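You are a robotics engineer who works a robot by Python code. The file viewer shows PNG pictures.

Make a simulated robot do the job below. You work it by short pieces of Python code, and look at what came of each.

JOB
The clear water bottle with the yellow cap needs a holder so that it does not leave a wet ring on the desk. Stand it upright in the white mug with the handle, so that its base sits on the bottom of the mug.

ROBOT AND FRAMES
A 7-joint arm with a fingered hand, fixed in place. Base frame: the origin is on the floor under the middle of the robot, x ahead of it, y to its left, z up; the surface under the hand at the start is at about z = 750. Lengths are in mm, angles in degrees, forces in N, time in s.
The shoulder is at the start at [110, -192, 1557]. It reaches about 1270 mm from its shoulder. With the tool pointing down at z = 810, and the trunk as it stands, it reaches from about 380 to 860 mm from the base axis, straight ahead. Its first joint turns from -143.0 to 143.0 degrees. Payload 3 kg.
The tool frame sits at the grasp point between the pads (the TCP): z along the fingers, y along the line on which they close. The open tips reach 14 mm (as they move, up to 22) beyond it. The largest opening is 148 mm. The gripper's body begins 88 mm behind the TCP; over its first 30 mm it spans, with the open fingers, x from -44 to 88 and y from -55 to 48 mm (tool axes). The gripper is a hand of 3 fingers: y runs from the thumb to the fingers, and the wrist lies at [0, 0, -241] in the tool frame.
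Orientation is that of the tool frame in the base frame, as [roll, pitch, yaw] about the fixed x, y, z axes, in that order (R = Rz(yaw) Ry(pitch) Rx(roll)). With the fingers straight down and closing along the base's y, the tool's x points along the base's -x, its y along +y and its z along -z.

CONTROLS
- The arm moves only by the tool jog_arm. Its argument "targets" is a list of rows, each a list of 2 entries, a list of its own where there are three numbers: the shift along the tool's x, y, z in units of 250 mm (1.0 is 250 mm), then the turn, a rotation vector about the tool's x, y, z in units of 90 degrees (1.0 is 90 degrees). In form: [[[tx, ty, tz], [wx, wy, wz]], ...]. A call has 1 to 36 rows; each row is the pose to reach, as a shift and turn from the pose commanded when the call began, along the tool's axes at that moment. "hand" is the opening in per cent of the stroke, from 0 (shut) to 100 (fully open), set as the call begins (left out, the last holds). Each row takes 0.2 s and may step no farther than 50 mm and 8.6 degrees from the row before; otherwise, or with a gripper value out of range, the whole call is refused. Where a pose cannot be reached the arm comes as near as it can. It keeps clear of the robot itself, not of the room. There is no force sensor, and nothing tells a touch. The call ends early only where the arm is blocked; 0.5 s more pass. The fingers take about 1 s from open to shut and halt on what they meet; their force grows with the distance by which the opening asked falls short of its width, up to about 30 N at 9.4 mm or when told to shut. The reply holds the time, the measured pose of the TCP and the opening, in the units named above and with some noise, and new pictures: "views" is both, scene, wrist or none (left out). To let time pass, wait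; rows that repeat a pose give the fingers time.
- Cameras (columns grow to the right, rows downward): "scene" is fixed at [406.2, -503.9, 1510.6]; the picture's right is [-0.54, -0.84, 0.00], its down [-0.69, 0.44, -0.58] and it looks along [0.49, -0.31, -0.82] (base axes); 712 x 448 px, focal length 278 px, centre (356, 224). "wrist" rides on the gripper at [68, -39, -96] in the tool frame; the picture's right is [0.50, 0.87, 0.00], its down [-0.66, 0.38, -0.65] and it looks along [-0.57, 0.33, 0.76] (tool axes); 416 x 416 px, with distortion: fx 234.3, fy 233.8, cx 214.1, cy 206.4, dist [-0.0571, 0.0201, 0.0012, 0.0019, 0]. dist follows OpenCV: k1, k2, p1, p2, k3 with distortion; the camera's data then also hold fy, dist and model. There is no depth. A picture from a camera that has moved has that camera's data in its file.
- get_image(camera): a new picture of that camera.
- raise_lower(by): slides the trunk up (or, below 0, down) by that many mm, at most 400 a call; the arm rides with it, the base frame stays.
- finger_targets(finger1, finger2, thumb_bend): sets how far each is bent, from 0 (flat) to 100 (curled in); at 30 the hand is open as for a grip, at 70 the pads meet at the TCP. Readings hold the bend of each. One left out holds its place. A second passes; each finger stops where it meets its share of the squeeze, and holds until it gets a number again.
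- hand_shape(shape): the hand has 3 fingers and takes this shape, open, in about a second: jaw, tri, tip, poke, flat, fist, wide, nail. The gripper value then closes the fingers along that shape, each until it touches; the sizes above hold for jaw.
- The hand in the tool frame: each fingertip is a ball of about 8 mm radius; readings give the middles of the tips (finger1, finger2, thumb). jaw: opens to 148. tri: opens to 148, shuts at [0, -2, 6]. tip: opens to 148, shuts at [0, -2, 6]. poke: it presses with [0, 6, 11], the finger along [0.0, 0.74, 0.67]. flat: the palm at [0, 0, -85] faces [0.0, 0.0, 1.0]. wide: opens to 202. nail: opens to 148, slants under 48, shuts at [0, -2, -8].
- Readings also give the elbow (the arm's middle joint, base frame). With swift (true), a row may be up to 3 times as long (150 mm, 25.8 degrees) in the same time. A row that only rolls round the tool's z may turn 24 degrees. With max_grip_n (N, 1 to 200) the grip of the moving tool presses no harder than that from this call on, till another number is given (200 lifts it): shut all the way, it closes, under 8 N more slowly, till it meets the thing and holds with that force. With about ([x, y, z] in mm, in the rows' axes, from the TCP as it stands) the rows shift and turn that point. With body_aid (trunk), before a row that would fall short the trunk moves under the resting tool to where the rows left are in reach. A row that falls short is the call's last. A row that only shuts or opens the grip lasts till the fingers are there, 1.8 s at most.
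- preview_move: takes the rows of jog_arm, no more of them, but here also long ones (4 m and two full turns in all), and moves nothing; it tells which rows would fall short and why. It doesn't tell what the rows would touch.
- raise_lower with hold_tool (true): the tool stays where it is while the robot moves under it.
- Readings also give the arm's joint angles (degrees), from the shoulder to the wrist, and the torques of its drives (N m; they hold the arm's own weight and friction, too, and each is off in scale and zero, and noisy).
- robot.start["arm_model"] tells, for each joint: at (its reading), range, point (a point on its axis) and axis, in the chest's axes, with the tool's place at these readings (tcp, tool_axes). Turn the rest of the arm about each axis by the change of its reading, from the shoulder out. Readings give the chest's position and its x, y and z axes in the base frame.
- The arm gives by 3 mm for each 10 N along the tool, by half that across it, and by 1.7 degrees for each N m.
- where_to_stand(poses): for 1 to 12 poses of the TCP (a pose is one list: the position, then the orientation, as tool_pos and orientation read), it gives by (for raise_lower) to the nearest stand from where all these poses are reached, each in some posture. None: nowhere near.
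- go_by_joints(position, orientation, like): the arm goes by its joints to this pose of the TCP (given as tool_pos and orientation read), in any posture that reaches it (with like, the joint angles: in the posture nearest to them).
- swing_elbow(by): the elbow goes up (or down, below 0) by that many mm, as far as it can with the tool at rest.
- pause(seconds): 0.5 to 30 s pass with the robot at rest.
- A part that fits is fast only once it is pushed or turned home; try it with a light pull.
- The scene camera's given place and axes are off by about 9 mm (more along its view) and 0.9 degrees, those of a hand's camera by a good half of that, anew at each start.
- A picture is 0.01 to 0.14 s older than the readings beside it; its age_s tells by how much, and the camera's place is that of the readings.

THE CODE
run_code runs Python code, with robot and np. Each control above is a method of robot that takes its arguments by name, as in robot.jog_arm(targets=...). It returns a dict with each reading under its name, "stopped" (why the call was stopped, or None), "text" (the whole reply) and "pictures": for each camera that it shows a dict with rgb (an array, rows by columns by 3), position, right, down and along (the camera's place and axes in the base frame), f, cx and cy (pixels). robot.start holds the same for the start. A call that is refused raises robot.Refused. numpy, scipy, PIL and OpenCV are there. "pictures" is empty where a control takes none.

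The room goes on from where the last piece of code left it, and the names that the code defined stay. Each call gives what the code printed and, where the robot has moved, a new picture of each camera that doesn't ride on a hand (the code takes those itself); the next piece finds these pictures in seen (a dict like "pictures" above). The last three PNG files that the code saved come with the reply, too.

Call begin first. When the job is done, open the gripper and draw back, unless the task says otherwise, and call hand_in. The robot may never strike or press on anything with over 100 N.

Request:
begin()

```text
The code runs in /workdir/runs/start0.
clock: 0.0
tool_pos: [256.9, -868.6, 984.1]
orientation: [179.8, 0.0, 180.0]
gripper_width: 148.0
shape: jaw
bend: [30.0, 30.0, 30.0]
fingertips: [[71.4, 40.7, 6.1], [-70.7, 40.9, 6.0], [-0.1, -82.2, 6.9]]
joint angles: [35.5, 14.3, 36.4, 14.6, -127.6, 39.2, 20.1]
joint torques: [-0.46, 15.47, 9.01, 2.34, -0.11, -0.09, 0.04]
elbow: [164.2, -623.0, 1236.8]
trunk travel left (down, up): [-675.0, 215.0]
chest position: [0.3, -4.4, 1472.7]
chest axes: [[1.0, 0.0002, -0.0005], [-0.0002, 1.0, 0.003], [0.0005, -0.003, 1.0]]
at 0 s; pictures: scene
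```

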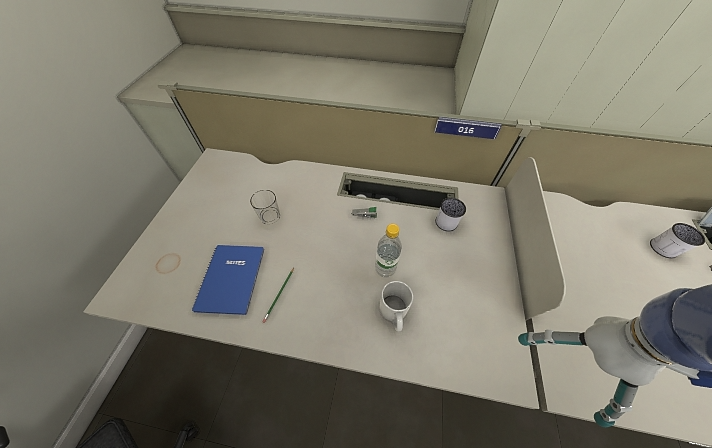

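```python
import json
from PIL import Image
s=robot.start
for k,v in s.items():
    if k!='pictures': print(k,':',v)
for c,p in s['pictures'].items():
    print(c,{k:(v if k!='rgb' else v.shape) for k,v in p.items()})
im=Image.fromarray(s['pictures']['scene']['rgb'])
im.crop((320,170,520,350)).resize((1200,1080),Image.BICUBIC).save('a.png')
r=robot.get_image(camera='wrist')
print(r['text'])
p=r['pictures']['wrist'];print({k:(v if k!='rgb' else v.shape) for k,v in p.items()})
Image.fromarray(p['rgb']).resize((832,832),Image.BICUBIC).save('b.png')
```

```text
stopped : None
text : clock: 0.0
tool_pos: [256.9, -868.6, 984.1]
orientation: [179.8, 0.0, 180.0]
gripper_width: 148.0
shape: jaw
bend: [30.0, 30.0, 30.0]
fingertips: [[71.4, 40.7, 6.1], [-70.7, 40.9, 6.0], [-0.1, -82.2, 6.9]]
joint angles: [35.5, 14.3, 36.4, 14.6, -127.6, 39.2, 20.1]
joint torques: [-0.46, 15.47, 9.01, 2.34, -0.11, -0.09, 0.04]
elbow: [164.2, -623.0, 1236.8]
trunk travel left (down, up): [-675.0, 215.0]
chest position: [0.3, -4.4, 1472.7]
chest axes: [[1.0, 0.0002, -0.0005], [-0.0002, 1.0, 0.003], [0.0005, -0.003, 1.0]]
clock : 0.0
tool_pos : [256.9, -868.6, 984.1]
orientation : [179.8, 0.0, 180.0]
gripper_width : 148.0
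shape : jaw
bend : [30.0, 30.0, 30.0]
fingertips : [[71.4, 40.7, 6.1], [-70.7, 40.9, 6.0], [-0.1, -82.2, 6.9]]
joint angles : [35.5, 14.3, 36.4, 14.6, -127.6, 39.2, 20.1]
joint torques : [-0.46, 15.47, 9.01, 2.34, -0.11, -0.09, 0.04]
elbow : [164.2, -623.0, 1236.8]
trunk travel left (down, up) : [-675.0, 215.0]
chest position : [0.3, -4.4, 1472.7]
chest axes : [[1.0, 0.0002, -0.0005], [-0.0002, 1.0, 0.003], [0.0005, -0.003, 1.0]]
arm_model : {'at': [35.47, 14.25, 36.39, 14.61, -127.65, 39.19, 20.12], 'range': [[-141.0, 141.0], [-24.0, 37.0], [-36.0, 36.0], [-17.0, 37.0], [-164.0, 164.0], [-39.0, 39.0], [-172.0, 172.0]], 'point': [[109.2, -187.3, 85.7], [156.2, -221.4, -146.2], [208.2, -316.7, -251.3], [165.7, -618.7, -234.6], [189.9, -684.7, -197.4], [254.8, -861.7, -242.8], [254.8, -862.0, -302.8]], 'axis': [[0.0005, -0.003, -1.0], [-1.7407, -2.4434, 0.0064], [-1.1954, 0.848, -1.3608], [-2.8006, 0.5494, 2.8026], [0.3048, -0.8299, 0.4673], [2.8167, 1.0326, -0.0031], [0.0008, -0.0051, -1.0]], 'slides': [False, False, False, False, False, False, False], 'tcp': [255.0, -862.9, -483.5], 'tool_axes': [[-1.0, -0.0003, -0.0008], [-0.0003, 1.0, -0.0051], [0.0008, -0.0051, -1.0]]}
scene {'position': array([ 406.2, -503.9, 1510.6]), 'right': array([-0.5395, -0.842 ,  0.    ]), 'down': array([-0.688 ,  0.4408, -0.5764]), 'along': array([ 0.4854, -0.311 , -0.8171]), 'f': 278.4, 'cx': 356.0, 'cy': 224.0, 'age_s': 0.024, 'rgb': (448, 712, 3)}
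wrist {'position': array([ 187.6, -908.8, 1079.1]), 'right': array([-0.5001,  0.866 ,  0.0013]), 'down': array([0.6554, 0.3775, 0.6542]), 'along': array([ 0.566 ,  0.328 , -0.7564]), 'f': 234.3, 'cx': 214.1, 'cy': 206.4, 'fy': 233.8, 'dist': array([-0.0571,  0.0201,  0.0012,  0.0019,  0.    ]), 'model': 'radial', 'age_s': 0.042, 'rgb': (416, 416, 3)}
taken
{'position': array([ 187.6, -908.8, 1079.1]), 'right': array([-0.5001,  0.866 ,  0.0013]), 'down': array([0.6554, 0.3775, 0.6542]), 'along': array([ 0.566 ,  0.328 , -0.7564]), 'f': 234.3, 'cx': 214.1, 'cy': 206.4, 'fy': 233.8, 'dist': array([-0.0571,  0.0201,  0.0012,  0.0019,  0.    ]), 'model': 'radial', 'age_s': 0.042, 'rgb': (416, 416, 3)}
at 0 s; pictures: a.png, b.png
```

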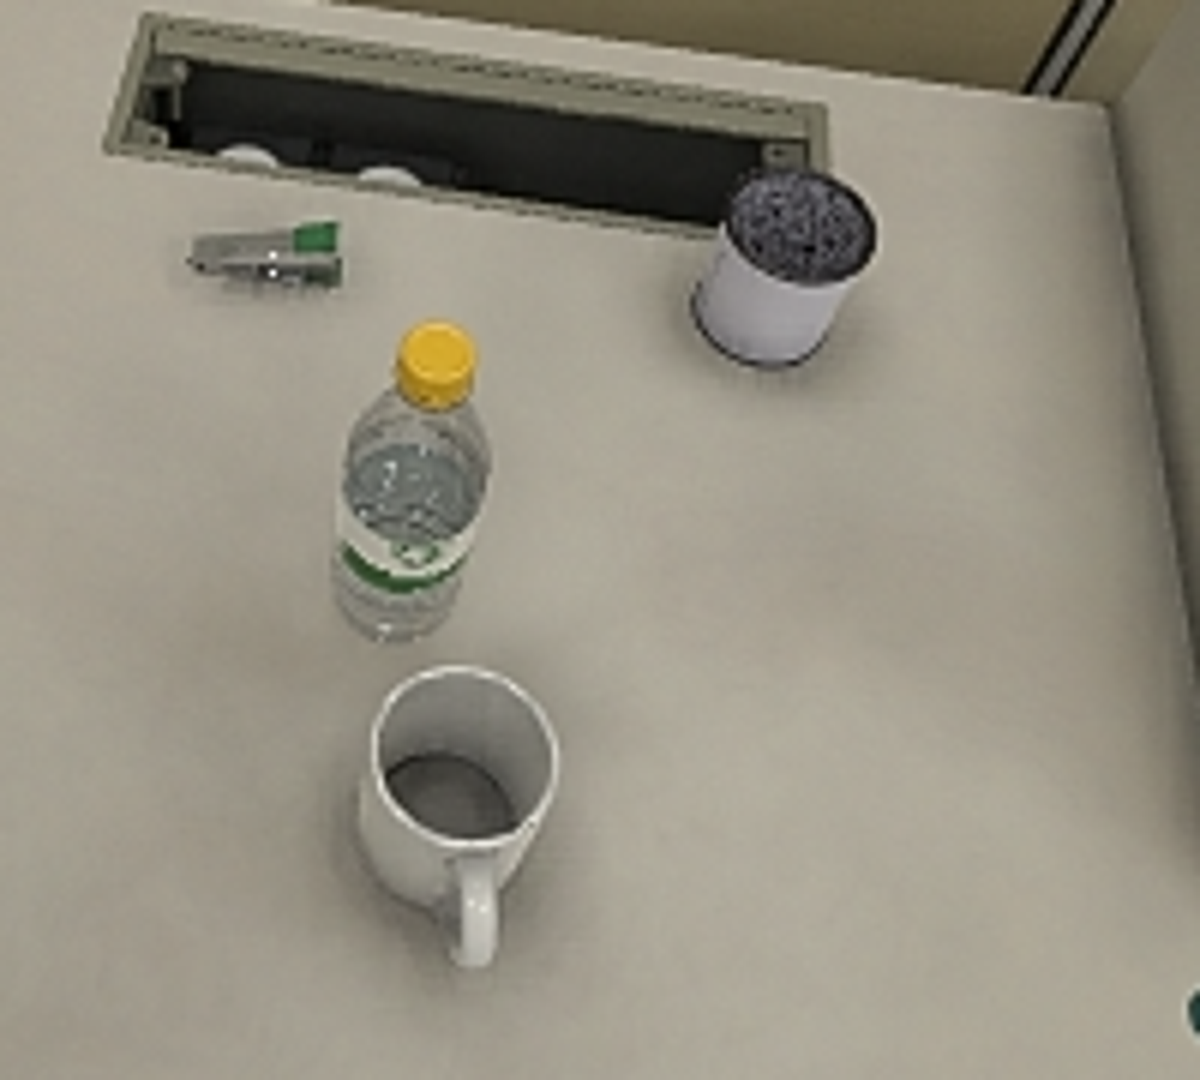

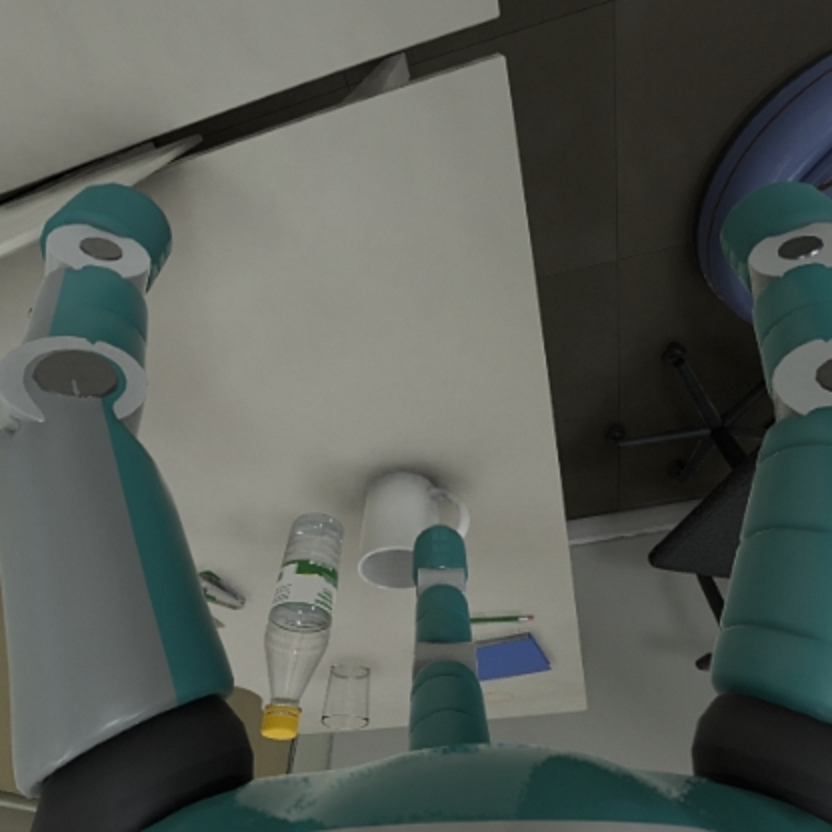

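```python
import cv2
from scipy.spatial.transform import Rotation as Rot
def ray(p,u,v):
    if 'dist' in p:
        K=np.array([[p['f'],0,p['cx']],[0,p['fy'],p['cy']],[0,0,1]])
        x,y=cv2.undistortPoints(np.array([[[u,v]]],float),K,np.array(p['dist']))[0,0]
    else:
        x=(u-p['cx'])/p['f'];y=(v-p['cy'])/p['f']
    d=x*p['right']+y*p['down']+p['along']
    return np.array(p['position'],float),d/np.linalg.norm(d)
def proj(p,P):
    P=np.atleast_2d(P)-p['position']
    c=np.stack([P@p['right'],P@p['down'],P@p['along']],1)
    if 'dist' in p:
        K=np.array([[p['f'],0,p['cx']],[0,p['fy'],p['cy']],[0,0,1]])
        return cv2.projectPoints(c,np.zeros(3),np.zeros(3),K,np.array(p['dist']))[0][:,0]
    return np.stack([c[:,0]/c[:,2]*p['f']+p['cx'],c[:,1]/c[:,2]*p['f']+p['cy']],1)
def onz(p,u,v,z):
    o,d=ray(p,u,v);return o+d*(z-o[2])/d[2]
def tri(rays):
    A=np.zeros((3,3));b=np.zeros(3)
    for o,d in rays:
        M=np.eye(3)-np.outer(d,d);A+=M;b+=M@o
    P=np.linalg.solve(A,b)
    return P,[np.linalg.norm(np.cross(P-o,d)) for o,d in rays]
S0=robot.start['pictures']['scene'];W0=p
np.set_printoptions(precision=1,suppress=True)
print('cap',tri([ray(S0,392.5,228),ray(W0,139.7,364)]))
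print('rim',tri([ray(S0,397.2,295.8),ray(W0,198.5,284)]))
print('corner',tri([ray(S0,538.5,408.5),ray(W0,251.5,26.5)]))
for n,(u,v) in dict(botbase=(386,267),mugbase=(393,310),corner=(538.5,408.5),corner2=(83,311),back=(505,187),divb=(527,319),glass=(268,216),cup=(447,221),clip=(364,213)).items(): print(n,onz(S0,u,v,750))
```

```text
cap (array([ 678.7, -782.9,  953.4]), [np.float64(1.171855909251912), np.float64(1.171855909251778)])
rim (array([ 565. , -728.3,  832.4]), [np.float64(2.016436030639773), np.float64(2.0164360306396354)])
corner (array([ 187.7, -867.6,  739.3]), [np.float64(10.497252464152924), np.float64(10.497252464152854)])
botbase [ 675.6 -784.   750. ]
mugbase [ 560.  -723.1  750. ]
corner [ 200.6 -866.   750. ]
corner2 [1015.9   -6.3  750. ]
back [  702.1 -1346.4   750. ]
divb [  345.6 -1012.4   750. ]
glass [1048.2 -558.5  750. ]
cup [  703.  -1058.2   750. ]
clip [ 882.2 -841.5  750. ]
at 0 s; pictures: none, as the robot has not moved
```

```python
def Rof(o): return Rot.from_euler('xyz',o,degrees=True)
def Rdown(yaw): return Rof([180,0,yaw])
last=robot.start
def rows_to(P,R,step=30,astep=6,cur=None):
    cur=cur or last
    P0=np.array(cur['tool_pos'],float);R0=Rof(cur['orientation'])
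    d=R0.inv().apply(np.array(P,float)-P0);w=(R0.inv()*R).as_rotvec(degrees=True)
    n=int(max(1,np.ceil(np.linalg.norm(d)/step),np.ceil(np.linalg.norm(w)/astep)))
    return [[list(map(float,d*i/n/250)),list(map(float,w*i/n/90))] for i in range(1,n+1)]
for yaw in (180,150,120,90,210):
    poses=[[678,-783,940,180,0,yaw],[678,-783,1080,180,0,yaw],[565,-728,1080,180,0,yaw],[565,-728,940,180,0,yaw]]
    try: print(yaw,robot.where_to_stand(poses=poses)['text'])
    except Exception as e: print(yaw,e)
print(robot.preview_move(targets=rows_to([678,-783,1080],Rdown(180)))['text'])
```

```text
180 by: None
150 by: None
120 by: None
90 by: None
210 by: None
would fall short: row 2, 3, 4, 5, 13, 14, 15 (row 2: joint 3, 6 at its end (1 is at the shoulder); short by 20.0 mm and 0.0 degrees; another posture of the arm reaches the last pose; with body_aid the robot looks for a place from which the rows are in reach)
fingertips at the last pose, as now bent (base frame): [[605.0, -740.0, 1074.0], [747.0, -740.0, 1074.0], [677.0, -863.0, 1074.0]]
at 0 s; pictures: scene
```

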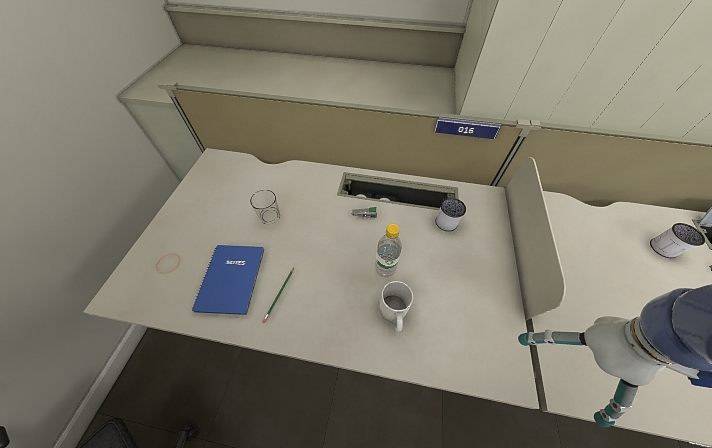

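```python
def eul(R): return list(map(float,R.as_euler('xyz',degrees=True)))
def wts(poses):
    return robot.where_to_stand(poses=[list(map(float,P))+eul(R) for P,R in poses])['text']
for P in ([678,-783,940],[678,-783,1060],[565,-728,1060],[565,-728,940]):
    print(P,wts([(P,Rdown(180))]))
# tilted: approach azimuth az, tilt from vertical
def Rtilt(az,tilt,spin=0):
    # tool z leans outward toward az
    return Rot.from_euler('z',az,degrees=True)*Rot.from_euler('y',-tilt,degrees=True)*Rdown(180)*Rot.from_euler('z',spin,degrees=True)
for tilt in (15,30,45,60,90):
    R=Rtilt(-45,tilt)
    z=940 if tilt<50 else 890
    print(tilt,R.apply([0,0,1]),wts([([678,-783,z],R),([678,-783,z+120],R),([565,-728,z+120],R),([565,-728,z],R)]))
```

```text
[678, -783, 940] by: -300.0
[678, -783, 1060] by: -200.0
[565, -728, 1060] by: 100.0
[565, -728, 940] by: 0.0
15 [ 0.2 -0.2 -1. ] by: 0.0
30 [ 0.4 -0.4 -0.9] by: 0.0
45 [ 0.5 -0.5 -0.7] by: 0.0
60 [ 0.6 -0.6 -0.5] by: 0.0
code4:14: UserWarning: Gimbal lock detected. Setting third angle to zero since it is not possible to uniquely determine all angles.
  print(tilt,R.apply([0,0,1]),wts([([678,-783,z],R),([678,-783,z+120],R),([565,-728,z+120],R),([565,-728,z],R)]))
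90 [ 0.7 -0.7 -0. ] by: -100.0
at 0 s; pictures: scene
```

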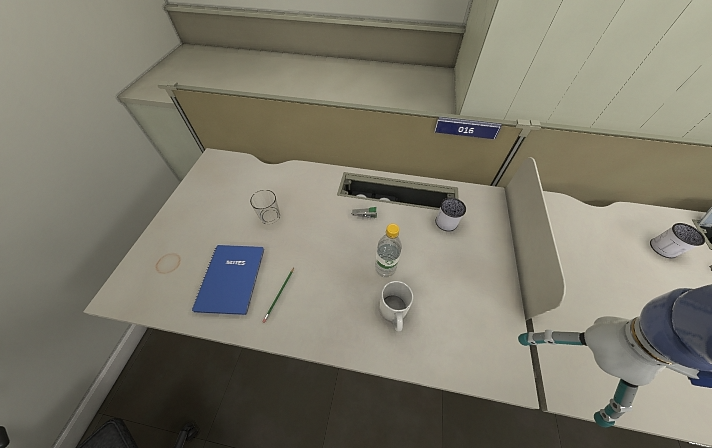

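```python
from scipy.optimize import least_squares
am=robot.start['arm_model']
q0=np.array(am['at']);rng=np.array(am['range']);pts=np.array(am['point']);axs=np.array(am['axis'])
T0=np.eye(4);T0[:3,:3]=np.array(am['tool_axes']).T;T0[:3,3]=am['tcp']
def fk(q,all=False):
    T=np.eye(4);out=[]
    for i in range(7):
        R=Rot.from_rotvec(axs[i]*(q[i]-q0[i]),degrees=True).as_matrix()
        out.append((T@np.append(pts[i],1))[:3])
        A=np.eye(4);A[:3,:3]=R;A[:3,3]=pts[i]-R@pts[i];T=T@A
    return (T@T0,out) if all else T@T0
chest0=np.array(robot.start['chest position'])
def ik(P,R,trunk=0,seed=None,n=12):
    Pc=np.array(P)-chest0-[0,0,trunk]
    def f(q):
        T=fk(q);return np.r_[T[:3,3]-Pc,5*(R.inv()*Rot.from_matrix(T[:3,:3])).as_rotvec(degrees=True)]
    best=None;g=np.random.default_rng(0)
    for k in range(n):
        x0=np.clip(seed if seed is not None else q0,rng[:,0]+.01,rng[:,1]-.01) if k==0 else g.uniform(rng[:,0],rng[:,1])
        s=least_squares(f,x0,bounds=(rng[:,0],rng[:,1]),max_nfev=40)
        if best is None or s.cost<best.cost-1e-3: best=s
        if best.cost<.1:break
    return best.x,np.sqrt(2*best.cost)
import time;t=time.time()
for P in ([678,-783,940],[565,-728,940]):
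    for tr in (0,-100,-200,-300,-400):
        print(P,tr,*ik(P,Rdown(180),tr,n=5))
print(time.time()-t)
```

```text
[678, -783, 940] 0 [  25.9   20.    14.    11.8 -164.    34.3   44.8] 57.995901072798986
[678, -783, 940] -100 [  33.5   23.6    5.9   -3.7    4.7  -17.  -137.2] 44.0782748014512
[678, -783, 940] -200 [  33.3   26.3    6.2   -3.7    2.8  -19.6 -136.8] 44.32896939079195
[678, -783, 940] -300 [  33.    28.9    6.5   -3.7    0.9  -21.7 -136.3] 54.8969182541084
[678, -783, 940] -400 [  32.7   31.4    6.7   -3.7   -0.9  -23.3 -135.8] 75.43163882583227
[565, -728, 940] 0 [   8.    15.7   31.9   11.6 -139.7   36.4   41.4] 0.29831400369298616
[565, -728, 940] -100 [   1.9   19.    36.    10.5 -144.9   38.6   36.2] 0.005474706175934423
[565, -728, 940] -200 [   6.5   20.5   27.9    2.1   23.4  -27.4 -152.3] 8.491070797004237e-05
[565, -728, 940] -300 [  13.7   24.9   23.3    2.9   11.1  -30.4 -149.2] 4.056721672971037e-08
[565, -728, 940] -400 [  18.4   32.3   18.8   -3.3   -4.1  -27.4 -145.3] 9.441877891755212e-06
4.840037107467651
at 0 s; pictures: none, as the robot has not moved
```

```python
for z in (920,940,960,1000,1040,1080,1140,1200,1240,1280,1320,1360,1400):
    print(z,wts([([678,-783,z],Rdown(180))]),wts([([565,-728,z],Rdown(180))]),wts([([678,-783,z],Rdown(180)),([565,-728,z],Rdown(180))]),'| tilt4',wts([([678,-783,z],Rtilt(-45,4))]),'| tilt8',wts([([678,-783,z],Rtilt(-45,8))]))
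```

```text
920 by: -300.0 by: 0.0 by: 0.0 | tilt4 by: -200.0 | tilt8 by: -200.0
940 by: -300.0 by: 0.0 by: 0.0 | tilt4 by: -200.0 | tilt8 by: -200.0
960 by: -300.0 by: 0.0 by: -300.0 | tilt4 by: -200.0 | tilt8 by: -200.0
1000 by: -200.0 by: 0.0 by: 0.0 | tilt4 by: -200.0 | tilt8 by: -100.0
1040 by: -200.0 by: 100.0 by: 100.0 | tilt4 by: -100.0 | tilt8 by: -100.0
1080 by: -200.0 by: 100.0 by: 100.0 | tilt4 by: -100.0 | tilt8 by: 0.0
1140 by: -100.0 by: 200.0 by: 200.0 | tilt4 by: 0.0 | tilt8 by: 0.0
1200 by: 0.0 by: 200.0 by: 200.0 | tilt4 by: 0.0 | tilt8 by: 0.0
1240 by: 0.0 by: None by: None | tilt4 by: 0.0 | tilt8 by: 0.0
1280 by: 0.0 by: None by: None | tilt4 by: 0.0 | tilt8 by: 0.0
1320 by: 0.0 by: None by: None | tilt4 by: 0.0 | tilt8 by: 0.0
1360 by: 100.0 by: 100.0 by: 100.0 | tilt4 by: 100.0 | tilt8 by: 0.0
1400 by: 100.0 by: None by: None | tilt4 by: 100.0 | tilt8 by: 100.0
at 0 s; pictures: scene
```

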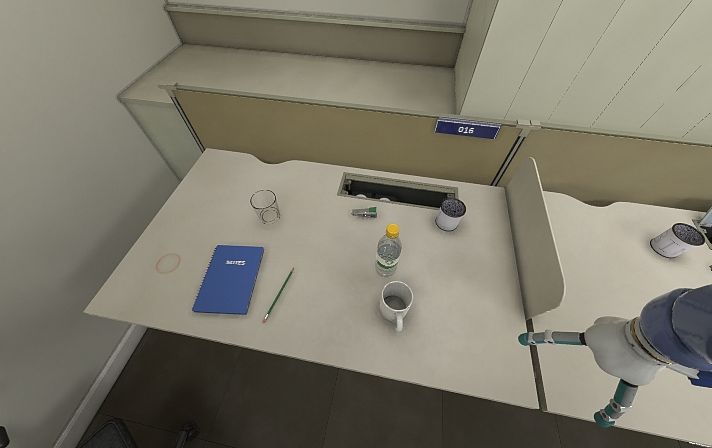

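```python
def path_rows(wps,step=30,astep=6,cur=None):
    cur=cur or last
    P0=np.array(cur['tool_pos'],float);R0=Rof(cur['orientation'])
    Pa,Ra=P0,R0;rows=[]
    for P,R in wps:
        P=np.array(P,float);w=(Ra.inv()*R).as_rotvec(degrees=True)
        n=int(max(1,np.ceil(np.linalg.norm(P-Pa)/step),np.ceil(np.linalg.norm(w)/astep)))
        for i in range(1,n+1):
            Pi=Pa+(P-Pa)*i/n;Ri=Ra*Rot.from_rotvec(w*i/n,degrees=True)
            rows.append([list(map(float,R0.inv().apply(Pi-P0)/250)),list(map(float,(R0.inv()*Ri).as_rotvec(degrees=True)/90))])
        Pa,Ra=P,R
    return rows
def pv(wps,step=45):
    rows=path_rows(wps,step,8);print(len(rows),robot.preview_move(targets=rows)['text'].split('\n')[0])
D=Rdown(180)
pv([([450,-780,984],D),([565,-728,984],D)])
pv([([450,-780,984],D),([565,-728,984],D),([678,-783,984],D),([678,-783,940],D)])
pv([([450,-780,984],D),([565,-728,984],D),([678,-783,984],D),([678,-783,1060],D),([678,-783,1200],D),([565,-728,1200],D)])
pv([([450,-780,984],D),([565,-728,984],D),([565,-728,860],D),([678,-783,860],D)])
```

```text
8 would fall short: row 2, 3, 4 (row 2: joint 3, 6 at its end (1 is at the shoulder); short by 32.0 mm and 0.0 degrees; another posture of the arm reaches the last pose; with body_aid the robot looks for a place from which the rows are in reach)
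12 would fall short: row 2, 3, 4, 11, 12 (row 2: joint 3, 6 at its end (1 is at the shoulder); short by 32.0 mm and 0.0 degrees; another posture of the arm reaches the last pose; with body_aid the robot looks for a place from which the rows are in reach)
20 would fall short: row 2, 3, 4, 11, 12, 13, 14, 15, 16, 17, 18, 19, 20 (row 2: joint 3, 6 at its end (1 is at the shoulder); short by 32.0 mm and 0.0 degrees; the last pose is in reach with the trunk moved by 200.0 mm; with body_aid the robot looks for a place from which the rows are in reach)
14 would fall short: row 2, 3, 4, 13, 14 (row 2: joint 3, 6 at its end (1 is at the shoulder); short by 32.0 mm and 0.0 degrees; the last pose is in reach with the trunk moved by -50.0 mm; with body_aid the robot looks for a place from which the rows are in reach)
at 0 s; pictures: scene
```

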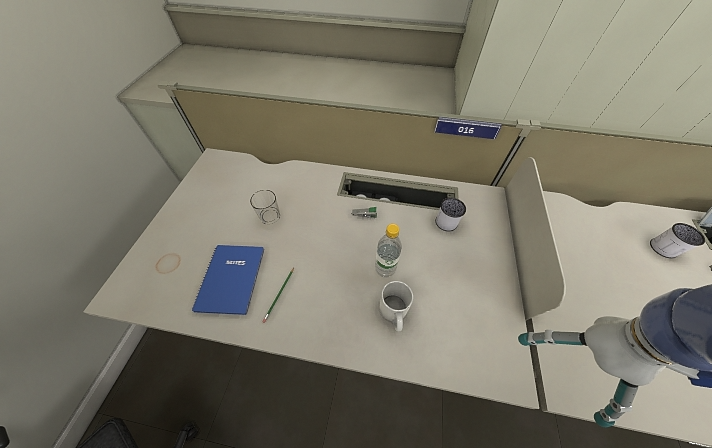

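```python
def show(r):
    print('t',r['clock'],'pos',r['tool_pos'],'ori',r['orientation'],'w',r['gripper_width'],'stopped',r['stopped'])
    print('  q',r['joint angles'],'elbow',r['elbow'],'chest',r['chest position'])
last=robot.raise_lower(by=120);show(last)
pv([([400,-800,1104],Rtilt(-55,15)),([565,-728,1104],Rtilt(-50,15)),([620,-755,1104],D)])
pv([([400,-800,1104],Rtilt(-55,15)),([565,-728,1104],Rtilt(-50,15)),([620,-755,1104],D),([650,-770,1104],D),([678,-783,1104],D)])
```

```text
t 1.9 pos [255.7, -868.4, 1102.0] ori [179.8, -0.1, 180.0] w 148.0 stopped None
  q [35.7, 14.2, 36.3, 14.7, -127.6, 39.2, 20.3] elbow [169.2, -620.0, 1353.6] chest [0.7, -3.2, 1592.6]
20 every row is in reach
22 would fall short: row 21, 22 (row 21: joint 5 at its end (1 is at the shoulder); short by 7.0 mm and 0.0 degrees; another posture of the arm reaches the last pose; with body_aid the robot looks for a place from which the rows are in reach)
at 2 s; pictures: scene
```

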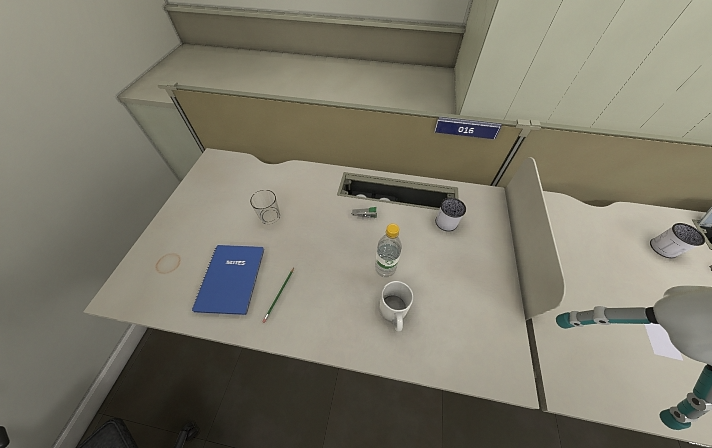

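```python
log=[]
def go(wps,step=25,astep=5,hold=1,**kw):
    global last
    rows=path_rows(wps,step,astep);rows+= [rows[-1]]*hold
    assert len(rows)<=36,len(rows)
    last=robot.jog_arm(targets=rows,**kw);show(last);log.append(last);return last
def snap(name=None,cam='wrist',sc=2):
    p=robot.get_image(camera=cam)['pictures'][cam]
    if name:
        im=Image.fromarray(p['rgb']);im.resize((im.width*sc,im.height*sc),Image.BICUBIC).save(name)
    return p
go([([400,-800,1104],Rtilt(-55,15))])
robot.pause(seconds=0.5);W1=snap('a.png')
go([([565,-728,1104],Rtilt(-50,15))])
robot.pause(seconds=0.5);W2=snap('b.png')
```

```text
t 6.1 pos [399.9, -798.3, 1107.4] ori [179.9, 14.9, 124.9] w 148.0 stopped None
  q [43.6, 10.6, 35.1, 24.6, -110.2, 36.6, 108.6] elbow [151.2, -589.0, 1312.5] chest [-0.3, -3.7, 1562.6]
t 8.7 pos [565.3, -728.0, 1103.5] ori [-180.0, 15.0, 130.1] w 148.0 stopped None
  q [24.7, 11.5, 33.3, 22.9, -119.7, 37.1, 113.6] elbow [287.1, -563.5, 1304.5] chest [3.0, -4.3, 1562.8]
at 9 s; pictures: scene, a.png, b.png
```

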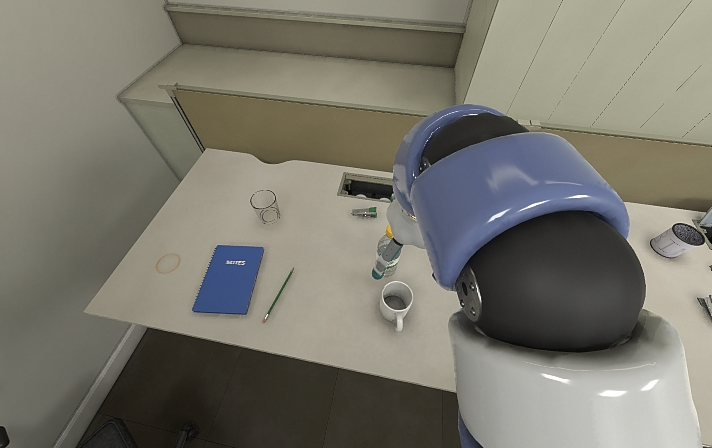

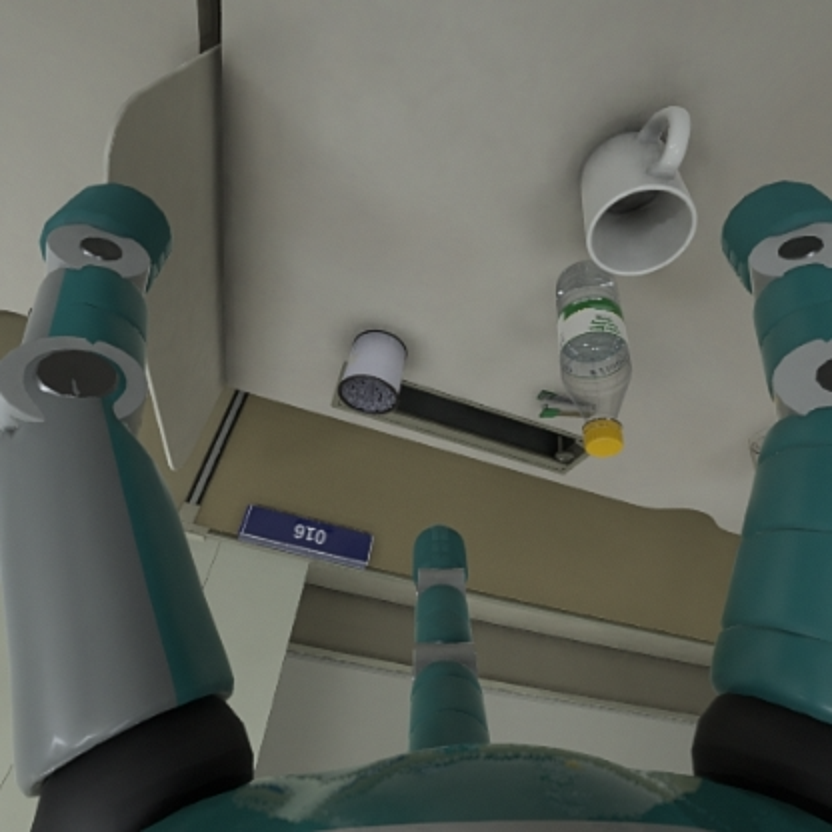

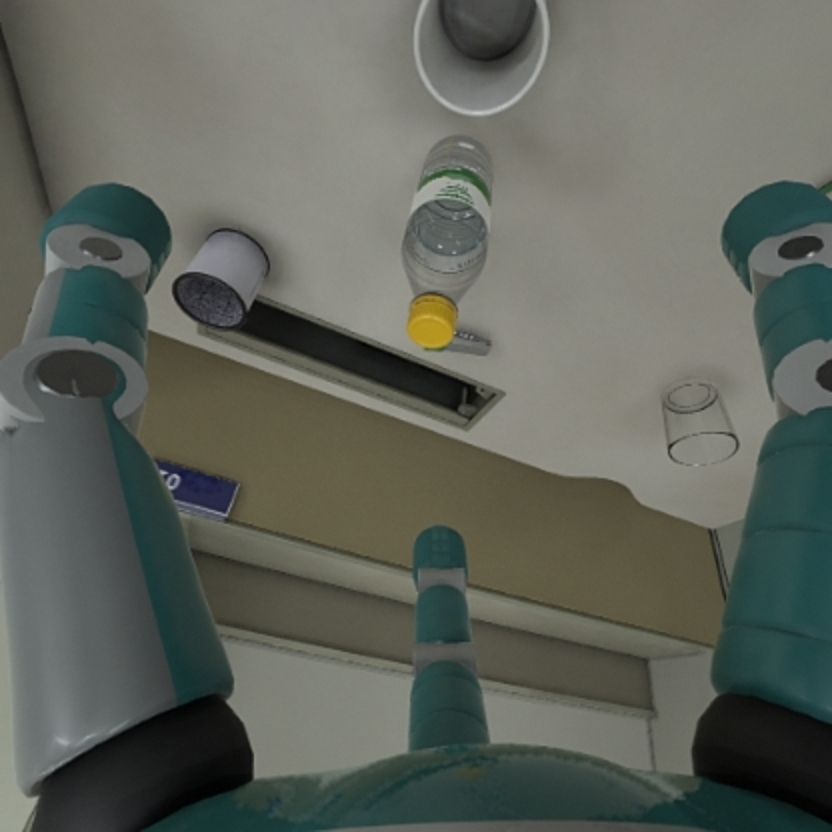

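```python
def crop(p,u,v,h,sc):
    return Image.fromarray(p['rgb']).crop((u-h,v-h,u+h,v+h)).resize((2*h*sc,2*h*sc),Image.BICUBIC)
def sheet(ims,name):
    W=sum(i.width for i in ims);H=max(i.height for i in ims);o=Image.new('RGB',(W,H));x=0
    for i in ims:o.paste(i,(x,0));x+=i.width
    o.save(name)
sheet([crop(W0,140,360,20,12),crop(W1,302,218,20,12),crop(W2,216,160,20,12)],'a.png')
sheet([crop(W1,320,100,50,7),crop(W2,241,50,50,7)],'b.png')
def yellow(p):
    h=cv2.cvtColor(p['rgb'],cv2.COLOR_RGB2HSV)
    m=((h[...,0]>15)&(h[...,0]<32)&(h[...,1]>150)&(h[...,2]>80)).astype(np.uint8)
    n,l,st,c=cv2.connectedComponentsWithStats(m);i=1+np.argmax(st[1:,4]);return c[i],st[i],l==i
rs=[]
for q in (S0,W0,W1,W2):
    c,st,m=yellow(q);print(c,st);rs.append(ray(q,*c))
print(tri(rs));print(tri(rs[1:]))
```

```text
[392.3 230.4] [386 225  13  12 126]
[139.5 361.2] [131 353  18  17 231]
[301. 219.] [292 211  19  17 272]
[215.6 160.5] [204 147  23  27 492]
(array([ 672.5, -786.1,  947.4]), [np.float64(5.944109750572534), np.float64(2.878067563728288), np.float64(2.33319840569709), np.float64(5.454478432747931)])
(array([ 663.3, -787. ,  952.1]), [np.float64(0.3110987152882904), np.float64(0.2324069874472607), np.float64(0.3143431358733533)])
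at 9 s; pictures: a.png, b.png
```

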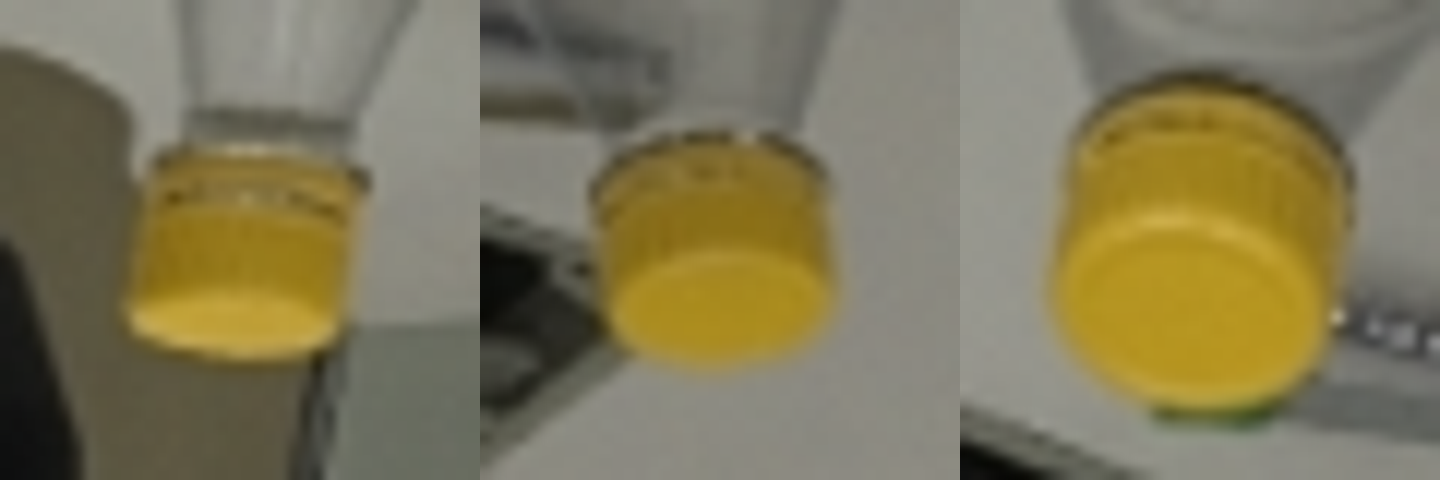

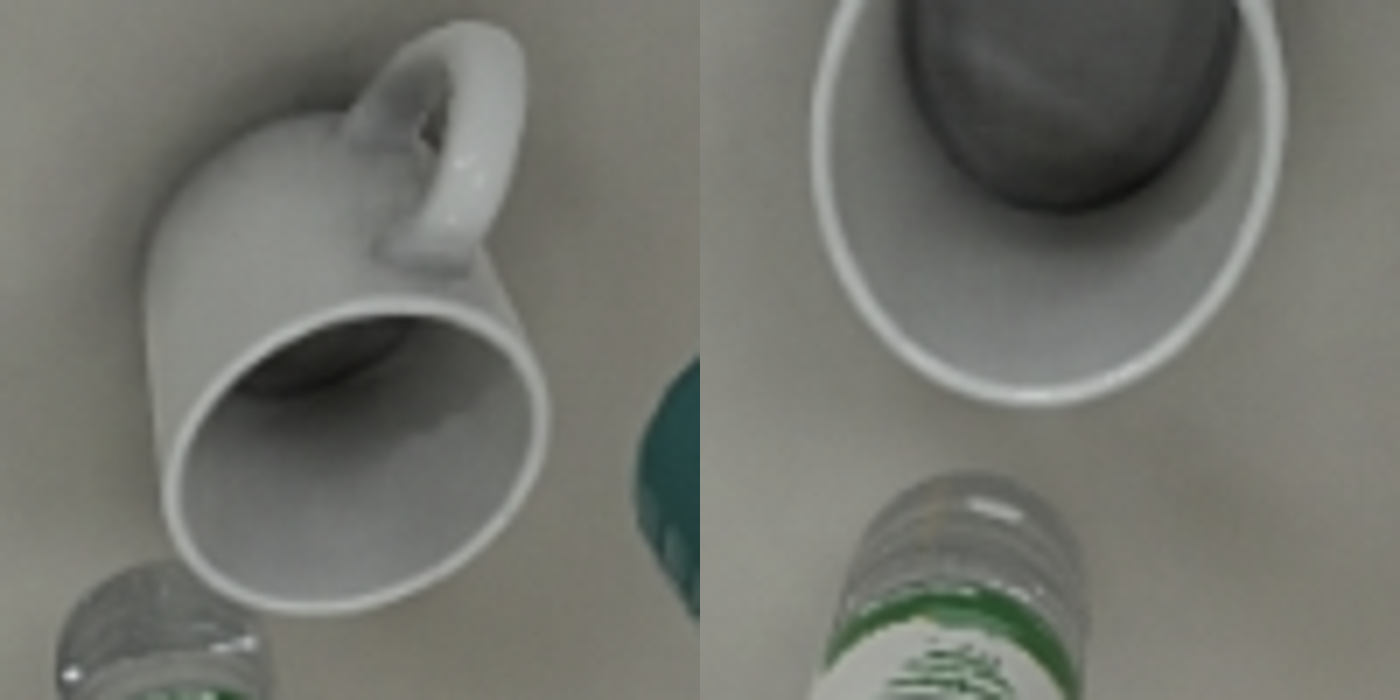

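```python
D=Rdown(130)
for z in (1300,1250,1200,1150,1100,1050,1000,950):
    print(z,end=' ');pv([([600,-750,z],Rtilt(-50,10)),([630,-770,z],D),([663,-787,z],D)])
for z in (1200,1150,1100,1050,1000,950):
    print(z,end=' ');pv([([557,-730,z],Rtilt(-50,10)),([557,-730,z],D)])
```

```text
1300 8 would fall short: row 2, 3, 4, 5, 6, 7, 8 (row 2: joint 3, 6 at its end (1 is at the shoulder); short by 7.0 mm and 1.0 degrees; another posture of the arm reaches the last pose; with body_aid the robot looks for a place from which the rows are in reach)
1250 7 would fall short: row 3, 4, 5, 6, 7 (row 3: joint 3, 6 at its end (1 is at the shoulder); short by 39.0 mm and 2.0 degrees; another posture of the arm reaches the last pose; with body_aid the robot looks for a place from which the rows are in reach)
1200 6 would fall short: row 3, 4, 5, 6 (row 3: joint 3, 6 at its end (1 is at the shoulder); short by 32.0 mm and 2.0 degrees; another posture of the arm reaches the last pose; with body_aid the robot looks for a place from which the rows are in reach)
1150 5 would fall short: row 5 (row 5: joint 5, 6 at its end (1 is at the shoulder); short by 34.0 mm and 0.0 degrees; another posture of the arm reaches the last pose; with body_aid the robot looks for a place from which the rows are in reach)
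1100 4 would fall short: row 4 (row 4: joint 5, 6 at its end (1 is at the shoulder); short by 31.0 mm and 0.0 degrees; another posture of the arm reaches the last pose; with body_aid the robot looks for a place from which the rows are in reach)
1050 5 would fall short: row 5 (row 5: joint 5 at its end (1 is at the shoulder); short by 32.0 mm and 0.0 degrees; another posture of the arm reaches the last pose; with body_aid the robot looks for a place from which the rows are in reach)
1000 6 would fall short: row 6 (row 6: joint 5 at its end (1 is at the shoulder); short by 37.0 mm and 0.0 degrees; another posture of the arm reaches the last pose; with body_aid the robot looks for a place from which the rows are in reach)
950 7 would fall short: row 6, 7 (row 6: joint 5 at its end (1 is at the shoulder); short by 4.0 mm and 1.0 degrees; the last pose is in reach with the trunk moved by -50.0 mm; with body_aid the robot looks for a place from which the rows are in reach)
1200 5 would fall short: row 2, 3, 4, 5 (row 2: joint 3, 6 at its end (1 is at the shoulder); short by 8.0 mm and 1.0 degrees; no clear posture reaches the last pose from here; it does with the tool turned by [1.0, 15.0, 0.0] degrees about the base axes; with body_aid the robot looks for a place from which the rows are in reach)
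1150 4 would fall short: row 2, 3, 4 (row 2: joint 3, 6 at its end (1 is at the shoulder); short by 4.0 mm and 1.0 degrees; the last pose is in reach with the trunk moved by 100.0 mm; with body_aid the robot looks for a place from which the rows are in reach)
1100 3 every row is in reach
1050 4 every row is in reach
1000 5 every row is in reach
950 6 every row is in reach
at 9 s; pictures: scene
```

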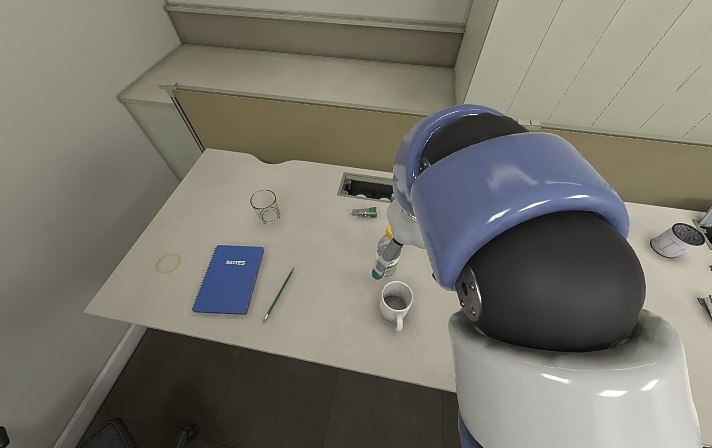

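```python
mult=np.round(np.linalg.norm(axs,axis=1)).astype(int);ua=axs/np.linalg.norm(axs,axis=1)[:,None]
print(mult)
H=[] # hinge list (joint idx, point, axis)
for i in range(7):
    if i in (1,3,5):
        dprev=ua[i-1];n=mult[i]
        dirs=[Rot.from_rotvec(ua[i]*q0[i]*k,degrees=True).apply(dprev) for k in range(1,n+1)]
        s=np.sum(dirs[:-1],0);off=pts[i]-pts[i-1]
        perp=lambda v:v-(v@dprev)*dprev
        L=perp(off)@perp(s)/(perp(s)@perp(s));print(i,'L',L,'next dir',dirs[-1].round(3).tolist(),ua[i+1].round(3).tolist())
        h=pts[i]-L*s
        for k in range(n):
            H.append((i,h.copy(),ua[i]));h=h+L*dirs[k]
    else: H.append((i,pts[i],axs[i]))
def rotm(v):
    return cv2.Rodrigues(np.radians(v))[0]
def fk(q,all=False):
    T=np.eye(4);out=[]
    for i,pt,ax in H:
        R=rotm(ax*(q[i]-q0[i]));out.append(T[:3,:3]@pt+T[:3,3])
        A=np.eye(4);A[:3,:3]=R;A[:3,3]=pt-R@pt;T=T@A
    return (T@T0,np.array(out)) if all else T@T0
for r in log:
    C=np.array(r['chest axes']).T
    print(C@fk(r['joint angles'])[:3,3]+r['chest position'],r['tool_pos'])
def ikall(P,R,trunk,n=25):
    Pc=np.array(P)-chest0-[0,0,trunk];g=np.random.default_rng(1);sols=[]
    mid=rng.mean(1);hw=(rng[:,1]-rng[:,0])/2
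    def f(q):
        T=fk(q);return np.r_[T[:3,3]-Pc,5*np.degrees(cv2.Rodrigues(R.as_matrix().T@T[:3,:3])[0][:,0]),1.0*((q-mid)/hw)**3]
    for k in range(n):
        s=least_squares(f,g.uniform(rng[:,0],rng[:,1]),bounds=(rng[:,0],rng[:,1]),max_nfev=50)
        if np.linalg.norm(s.fun[:6])<1 and not any(np.abs(s.x-x).max()<25 for x in sols): sols.append(s.x)
    return sols
for P in ([663,-787,945],[663,-787,1065],[557,-730,1065],[557,-730,945]):
    for tr in (0,-100):
        print(P,tr)
        for x in ikall(P,Rdown(130),tr,14): print('    ',x)
```

```text
[1 3 2 4 1 3 1]
1 L 79.58789501852515 next dir [0.553, -0.396, -0.733] [-0.598, 0.424, -0.68]
3 L 197.74694254047205 next dir [-0.646, -0.541, -0.539] [0.305, -0.83, 0.467]
5 L 79.57977174080105 next dir [0.001, -0.005, -1.0] [0.001, -0.005, -1.0]
[  349.1 -1006.2  1100.4] [399.9, -798.3, 1107.4]
[ 582.9 -905.9 1091.5] [565.3, -728.0, 1103.5]
[663, -787, 945] 0
[663, -787, 945] -100
[663, -787, 1065] 0
[663, -787, 1065] -100
[557, -730, 1065] 0
     [ 45.5  25.1   0.7   9.5   0.5 -37.9 -86.7]
[557, -730, 1065] -100
[557, -730, 945] 0
     [ 47.   20.6  -0.6  10.9  -0.5 -35.2 -86.1]
     [  19.3   17.7   23.5   12.4 -152.    36.8   90.4]
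     [ 70.3  17.3 -20.8  14.4 153.4  38.4  92.7]
[557, -730, 945] -100
     [ 47.2  24.3  -0.7   9.7  -0.3 -37.4 -86. ]
     [  19.2   22.1   23.5   11.2 -160.8   39.    85.3]
at 9 s; pictures: none, as the robot has not moved
```

```python
H=[(0,pts[0],axs[0])];d=ua[0].copy()
for i in range(1,7):
    if i in (1,2,3,5):
        n=mult[i];dirs=[Rot.from_rotvec(ua[i]*q0[i]*k,degrees=True).apply(d) for k in range(1,n+1)]
        s=np.sum(dirs[:-1],0);sol,res,_,_=np.linalg.lstsq(np.stack([d,s],1),pts[i]-pts[i-1],rcond=None)
        print(i,sol,res,dirs[-1].round(3).tolist());L=sol[1]
        h=pts[i]-L*s
        for k in range(n):
            H.append((i,h.copy(),ua[i]));h=h+L*dirs[k]
        d=dirs[-1]
    else: H.append((i,pts[i],axs[i]))
for r in log:
    C=np.array(r['chest axes']).T
    print(C@fk(r['joint angles'])[:3,3]+r['chest position'],r['tool_pos'])
for P in ([663,-787,945],[663,-787,1065],[557,-730,1065],[557,-730,945]):
    for tr in (90,0,-100):
        print(P,tr)
        for x in ikall(P,Rdown(130),tr,14): print('    ',x)
```

```text
1 [84.9 79.6] [0.] [0.553, -0.396, -0.733]
2 [79.5 79.6] [0.] [-0.39, -0.895, -0.215]
3 [79.5 79.6] [0.] [0.305, -0.83, 0.467]
5 [67.8 79.6] [0.] [0.001, -0.005, -1.0]
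[ 399.  -797.2 1110.1] [399.9, -798.3, 1107.4]
[ 565.5 -726.6 1106. ] [565.3, -728.0, 1103.5]
[663, -787, 945] 90
[663, -787, 945] 0
     [ 29.9  25.   11.7   4.9   6.1 -31.9 -92. ]
     [-120.5  -24.     8.6   -6.6   -5.2   33.1   96.2]
     [ 67.6  27.  -13.9   1.5  -4.1 -29.4 -80. ]
[663, -787, 945] -100
     [ 18.9  29.   19.1   2.7   2.  -32.8 -96.9]
     [ 73.9  27.8 -18.4   4.4  -3.9 -34.2 -78.2]
[663, -787, 1065] 90
     [ 28.6  24.8  12.8   6.3   6.9 -33.7 -92.1]
     [-119.2  -24.     9.7   -7.9   -6.    34.8   96.3]
[663, -787, 1065] 0
     [ 22.8  26.9  16.9   6.8   5.6 -36.4 -94.4]
     [ 72.1  27.1 -17.4   6.3  -5.  -36.1 -79.2]
[663, -787, 1065] -100
     [ 21.4  30.2  17.5   6.3  -0.3 -38.5 -96.5]
[557, -730, 1065] 90
     [ 90.2  14.9 -33.7  14.5 132.7  39.   83.2]
     [ 10.4  14.9  33.7  14.5  47.5 -39.  -83.5]
     [-87.5 -14.9  34.8 -13.7 -47.5  38.6  84.3]
     [  10.4   14.9   33.7   14.5 -132.6   39.    96.4]
     [ 95.1  15.  -36.   12.8 -47.5 -38.2 -94.3]
[557, -730, 1065] 0
[557, -730, 1065] -100
[557, -730, 945] 90
     [ 88.6  13.7 -28.5  12.1 139.7  34.3  86.1]
     [ 20.4  13.6  23.8  14.6  35.9 -35.7 -84.1]
     [-85.7 -14.1  31.  -10.1 -41.6  33.3  88.8]
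     [  13.8   13.7   27.5   12.8 -140.4   34.7   94.2]
     [ 99.6  28.2 -32.9  -5.6  -5.3 -21.8 -71.7]
[557, -730, 945] 0
     [ 83.   14.4 -29.   16.1 136.3  39.   81.2]
     [ 16.8  14.4  29.3  15.9  44.2 -38.9 -81.7]
     [-87.2 -14.4  34.  -13.1 -46.7  37.4  84.8]
     [  14.7   14.4   30.5   15.3 -134.9   38.5   97.6]
     [  4.1  37.   35.8 -10.1 156.6  19.6  78.1]
     [ 97.4  14.6 -35.9  11.5 -46.7 -36.7 -92.7]
[557, -730, 945] -100
at 9 s; pictures: none, as the robot has not moved
```

```python
mid=rng.mean(1);hw=(rng[:,1]-rng[:,0])/2
def ikm(P,R,trunk,seed,pw=9):
    Pc=np.array(P)-chest0-[0,0,trunk]
    def f(q):
        T=fk(q);return np.r_[T[:3,3]-Pc,5*np.degrees(cv2.Rodrigues(R.as_matrix().T@T[:3,:3])[0][:,0]),1.0*((q-mid)/hw)**pw]
    s=least_squares(f,np.clip(seed,rng[:,0]+.1,rng[:,1]-.1),bounds=(rng[:,0],rng[:,1]),max_nfev=120)
    return s.x,round(float(np.linalg.norm(s.fun[:6])),1)
for rel in (860,880,900,920,945,975,1010,1050):
    print(rel)
    for P in ([663,-787,rel],[557,-730,rel]):
        print('   A',*ikm(P,D,0,[20,18,28,12,-145,36,95]),'  B',*ikm(P,D,0,[20,22,22,8,25,-33,-88]))
```

```text
860
   A [  23.4   21.6   16.5    5.5 -164.    29.1   86.3] 28.5   B [ 47.   25.6  -0.    0.6   0.1 -26.2 -87.1] 4.7
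   A [  14.7   13.7   27.3   13.2 -140.4   35.    94.7] 0.0   B [  8.9  13.8  30.1  11.3  41.7 -34.1 -87.5] 0.0
880
   A [  22.9   21.8   17.     6.1 -164.    30.1   86.6] 26.0   B [ 47.   26.1   0.    0.6   0.1 -26.9 -87.1] 0.2
   A [  14.4   13.7   28.2   13.7 -138.8   35.9   95.5] 0.0   B [ 10.2  13.8  30.4  12.4  42.9 -35.2 -86. ] 0.0
900
   A [  22.5   21.9   17.4    6.7 -164.    31.2   86.8] 23.9   B [ 39.9  24.5   4.9   4.1   2.8 -30.  -89.2] 0.0
   A [  13.7   13.8   29.4   14.  -137.1   36.6   96. ] 0.0   B [  9.7  13.9  31.4  12.8  44.3 -35.9 -85.5] 0.0
920
   A [  22.2   22.    17.8    7.3 -164.    32.2   87.1] 22.1   B [ 36.4  24.2   7.3   5.3   4.4 -31.5 -90. ] 0.0
   A [  10.5   14.1   31.8   13.5 -134.8   36.9   95.4] 0.0   B [  9.3  14.1  32.4  13.1  45.6 -36.7 -85. ] 0.0
945
   A [  22.    22.2   18.2    8.  -164.    33.5   87.4] 20.5   B [ 32.9  24.3   9.8   6.1   5.8 -32.8 -90.8] 0.0
   A [  10.7   14.4   32.6   14.1 -133.6   37.9   96.1] 0.0   B [  9.7  14.4  33.1  13.8  46.6 -37.7 -84.3] 0.0
975
   A [  21.9   22.5   18.6    8.9 -164.    34.9   87.8] 19.4   B [ 26.7  25.4  14.    5.4   6.7 -33.1 -93. ] 0.0
   A [   6.8   15.    35.3   13.3 -132.3   38.4   94.7] 0.0   B [ 10.4  14.9  33.7  14.5  47.5 -39.  -83.5] 0.0
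1010
   A [  21.9   22.9   18.9    9.9 -164.    36.5   88.1] 19.0   B [ 22.2  26.8  17.    4.4   5.5 -33.3 -94.9] 0.0
   A [   4.3   16.9   36.    12.1 -137.5   39.    90.7] 10.5   B [  4.3  16.9  36.   12.1  42.5 -39.  -89.2] 10.5
1050
   A [  22.3   23.4   19.1   10.9 -164.    38.3   88.5] 19.9   B [ 20.2  27.8  18.4   4.6   4.1 -34.4 -95.9] 0.0
   A [  -0.4   22.    36.     8.6 -155.5   39.    80.7] 20.8   B [ -0.4  22.   36.    8.6  24.6 -39.  -99.3] 20.9
at 9 s; pictures: none, as the robot has not moved
```

```python
qa=np.array(last['joint angles']);ch=np.array(last['chest position']);tr=ch[2]-chest0[2]
qb,e=ikm([580,-740,1100],Rtilt(-50,15),tr,[20,15,25,14,40,-33,-85]);print(qb,e,tr)
for s in np.linspace(0,1,9):
    q=qa+(qb-qa)*s;T,hp=fk(q,True);hp=hp+ch
    seg=np.vstack([np.linspace(a,b,10) for a,b in zip(hp[:-1],hp[1:])])
    print(round(s,2),q,T[:3,3]+ch,T[:3,2].round(2).tolist(),'min z arm',hp[:,2].min().round(),'cam dist',np.linalg.norm(seg-S0['position'],axis=1).min().round())
print(tri([ray(S0,463,129),ray(W1,154,267.5)]))
```

```text
[ 22.5  12.3  31.6  21.4  54.4 -36.9 -70.1] 0.0 90.09999999999991
0.0 [  24.7   11.5   33.3   22.9 -119.7   37.1  113.6] [ 566.2 -727.6 1108.5] [0.17, -0.2, -0.96] min z arm 1260.0 cam dist 158.0
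0.12 [ 24.4  11.6  33.1  22.7 -97.9  27.8  90.6] [ 721.3 -649.6 1204. ] [0.7, -0.02, -0.72] min z arm 1260.0 cam dist 159.0
0.25 [ 24.1  11.7  32.9  22.5 -76.2  18.6  67.7] [ 792.9 -599.6 1373.1] [0.97, 0.12, -0.21] min z arm 1260.0 cam dist 160.0
0.38 [ 23.9  11.8  32.7  22.3 -54.4   9.3  44.7] [ 775.7 -634.1 1540.2] [0.95, 0.02, 0.32] min z arm 1260.0 cam dist 158.0
0.5 [ 23.6  11.9  32.5  22.1 -32.6   0.1  21.7] [ 708.9 -750.2 1619.1] [0.74, -0.34, 0.58] min z arm 1259.0 cam dist 161.0
0.62 [ 23.3  12.   32.3  21.9 -10.9  -9.2  -1.2] [ 645.1 -883.1 1566.1] [0.53, -0.75, 0.41] min z arm 1259.0 cam dist 165.0
0.75 [ 23.   12.1  32.1  21.8  10.9 -18.4 -24.2] [ 614.1 -947.  1407.5] [0.4, -0.91, -0.09] min z arm 1259.0 cam dist 166.0
0.88 [ 22.7  12.2  31.8  21.6  32.7 -27.7 -47.2] [ 605.6 -892.5 1223.7] [0.32, -0.7, -0.64] min z arm 1259.0 cam dist 168.0
1.0 [ 22.5  12.3  31.6  21.4  54.4 -36.9 -70.1] [ 582.7 -739.9 1100. ] [0.17, -0.2, -0.97] min z arm 1259.0 cam dist 169.0
(array([  910.3, -1296.3,   901.5]), [np.float64(15.227846487999145), np.float64(15.227846487998978)])
at 9 s; pictures: none, as the robot has not moved
```

```python
def gbj(q):
    global last
    ch=np.array(last['chest position']);C=np.array(last['chest axes']).T
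    T=fk(q);P=C@T[:3,3]+ch;R=Rot.from_matrix(C@T[:3,:3])
    last=robot.go_by_joints(position=list(map(float,P)),orientation=eul(R),like=list(map(float,q)));show(last)
    return np.abs(np.array(last['joint angles'])-q).max()
for s in (0.14,0.28,0.42,0.58,0.72,0.86,1.0):
    e=gbj(qa+(qb-qa)*s)
    if e>20 or last['stopped']: print('deviates',s,e);break
```

```text
t 11.1 pos [734.0, -640.6, 1218.4] ori [161.2, 44.9, 155.0] w 148.0 stopped None
  q [28.5, 12.4, 29.7, 23.8, -99.7, 28.2, 89.9] elbow [297.6, -566.1, 1291.4] chest [2.1, -3.4, 1553.0]
t 13.1 pos [795.8, -598.1, 1405.8] ori [123.1, 82.2, 130.0] w 148.0 stopped None
  q [34.5, 12.8, 22.6, 24.8, -89.0, 18.9, 69.1] elbow [314.2, -561.3, 1264.7] chest [2.1, -3.5, 1553.0]
t 15.4 pos [755.0, -669.3, 1569.2] ori [10.0, 62.7, 5.9] w 148.0 stopped None
  q [22.6, 11.7, 33.7, 22.1, -42.6, 6.0, 33.8] elbow [299.3, -562.8, 1297.7] chest [1.9, -3.5, 1553.1]
t 17.8 pos [664.3, -837.8, 1586.6] ori [35.9, 50.6, -2.4] w 148.0 stopped None
  q [25.0, 11.6, 30.9, 22.6, -21.2, -6.0, 7.5] elbow [299.2, -560.2, 1290.6] chest [1.4, -4.1, 1566.8]
t 19.6 pos [617.2, -941.7, 1452.9] ori [84.5, 61.8, 20.1] w 148.0 stopped None
  q [17.8, 11.1, 36.7, 20.7, 8.7, -15.5, -13.7] elbow [296.9, -555.2, 1319.7] chest [1.3, -4.1, 1566.8]
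t 21.2 pos [604.5, -905.2, 1246.4] ori [162.1, 52.0, 91.4] w 148.1 stopped None
  q [20.4, 11.7, 34.1, 21.3, 32.6, -26.3, -42.8] elbow [304.8, -557.3, 1310.9] chest [1.5, -4.1, 1566.8]
t 23.7 pos [580.9, -738.1, 1100.3] ori [179.7, 14.9, 129.7] w 148.1 stopped None
  q [20.4, 12.4, 34.2, 21.2, 58.7, -37.1, -69.0] elbow [309.4, -558.1, 1301.4] chest [1.7, -4.5, 1546.4]
at 24 s; pictures: scene
```

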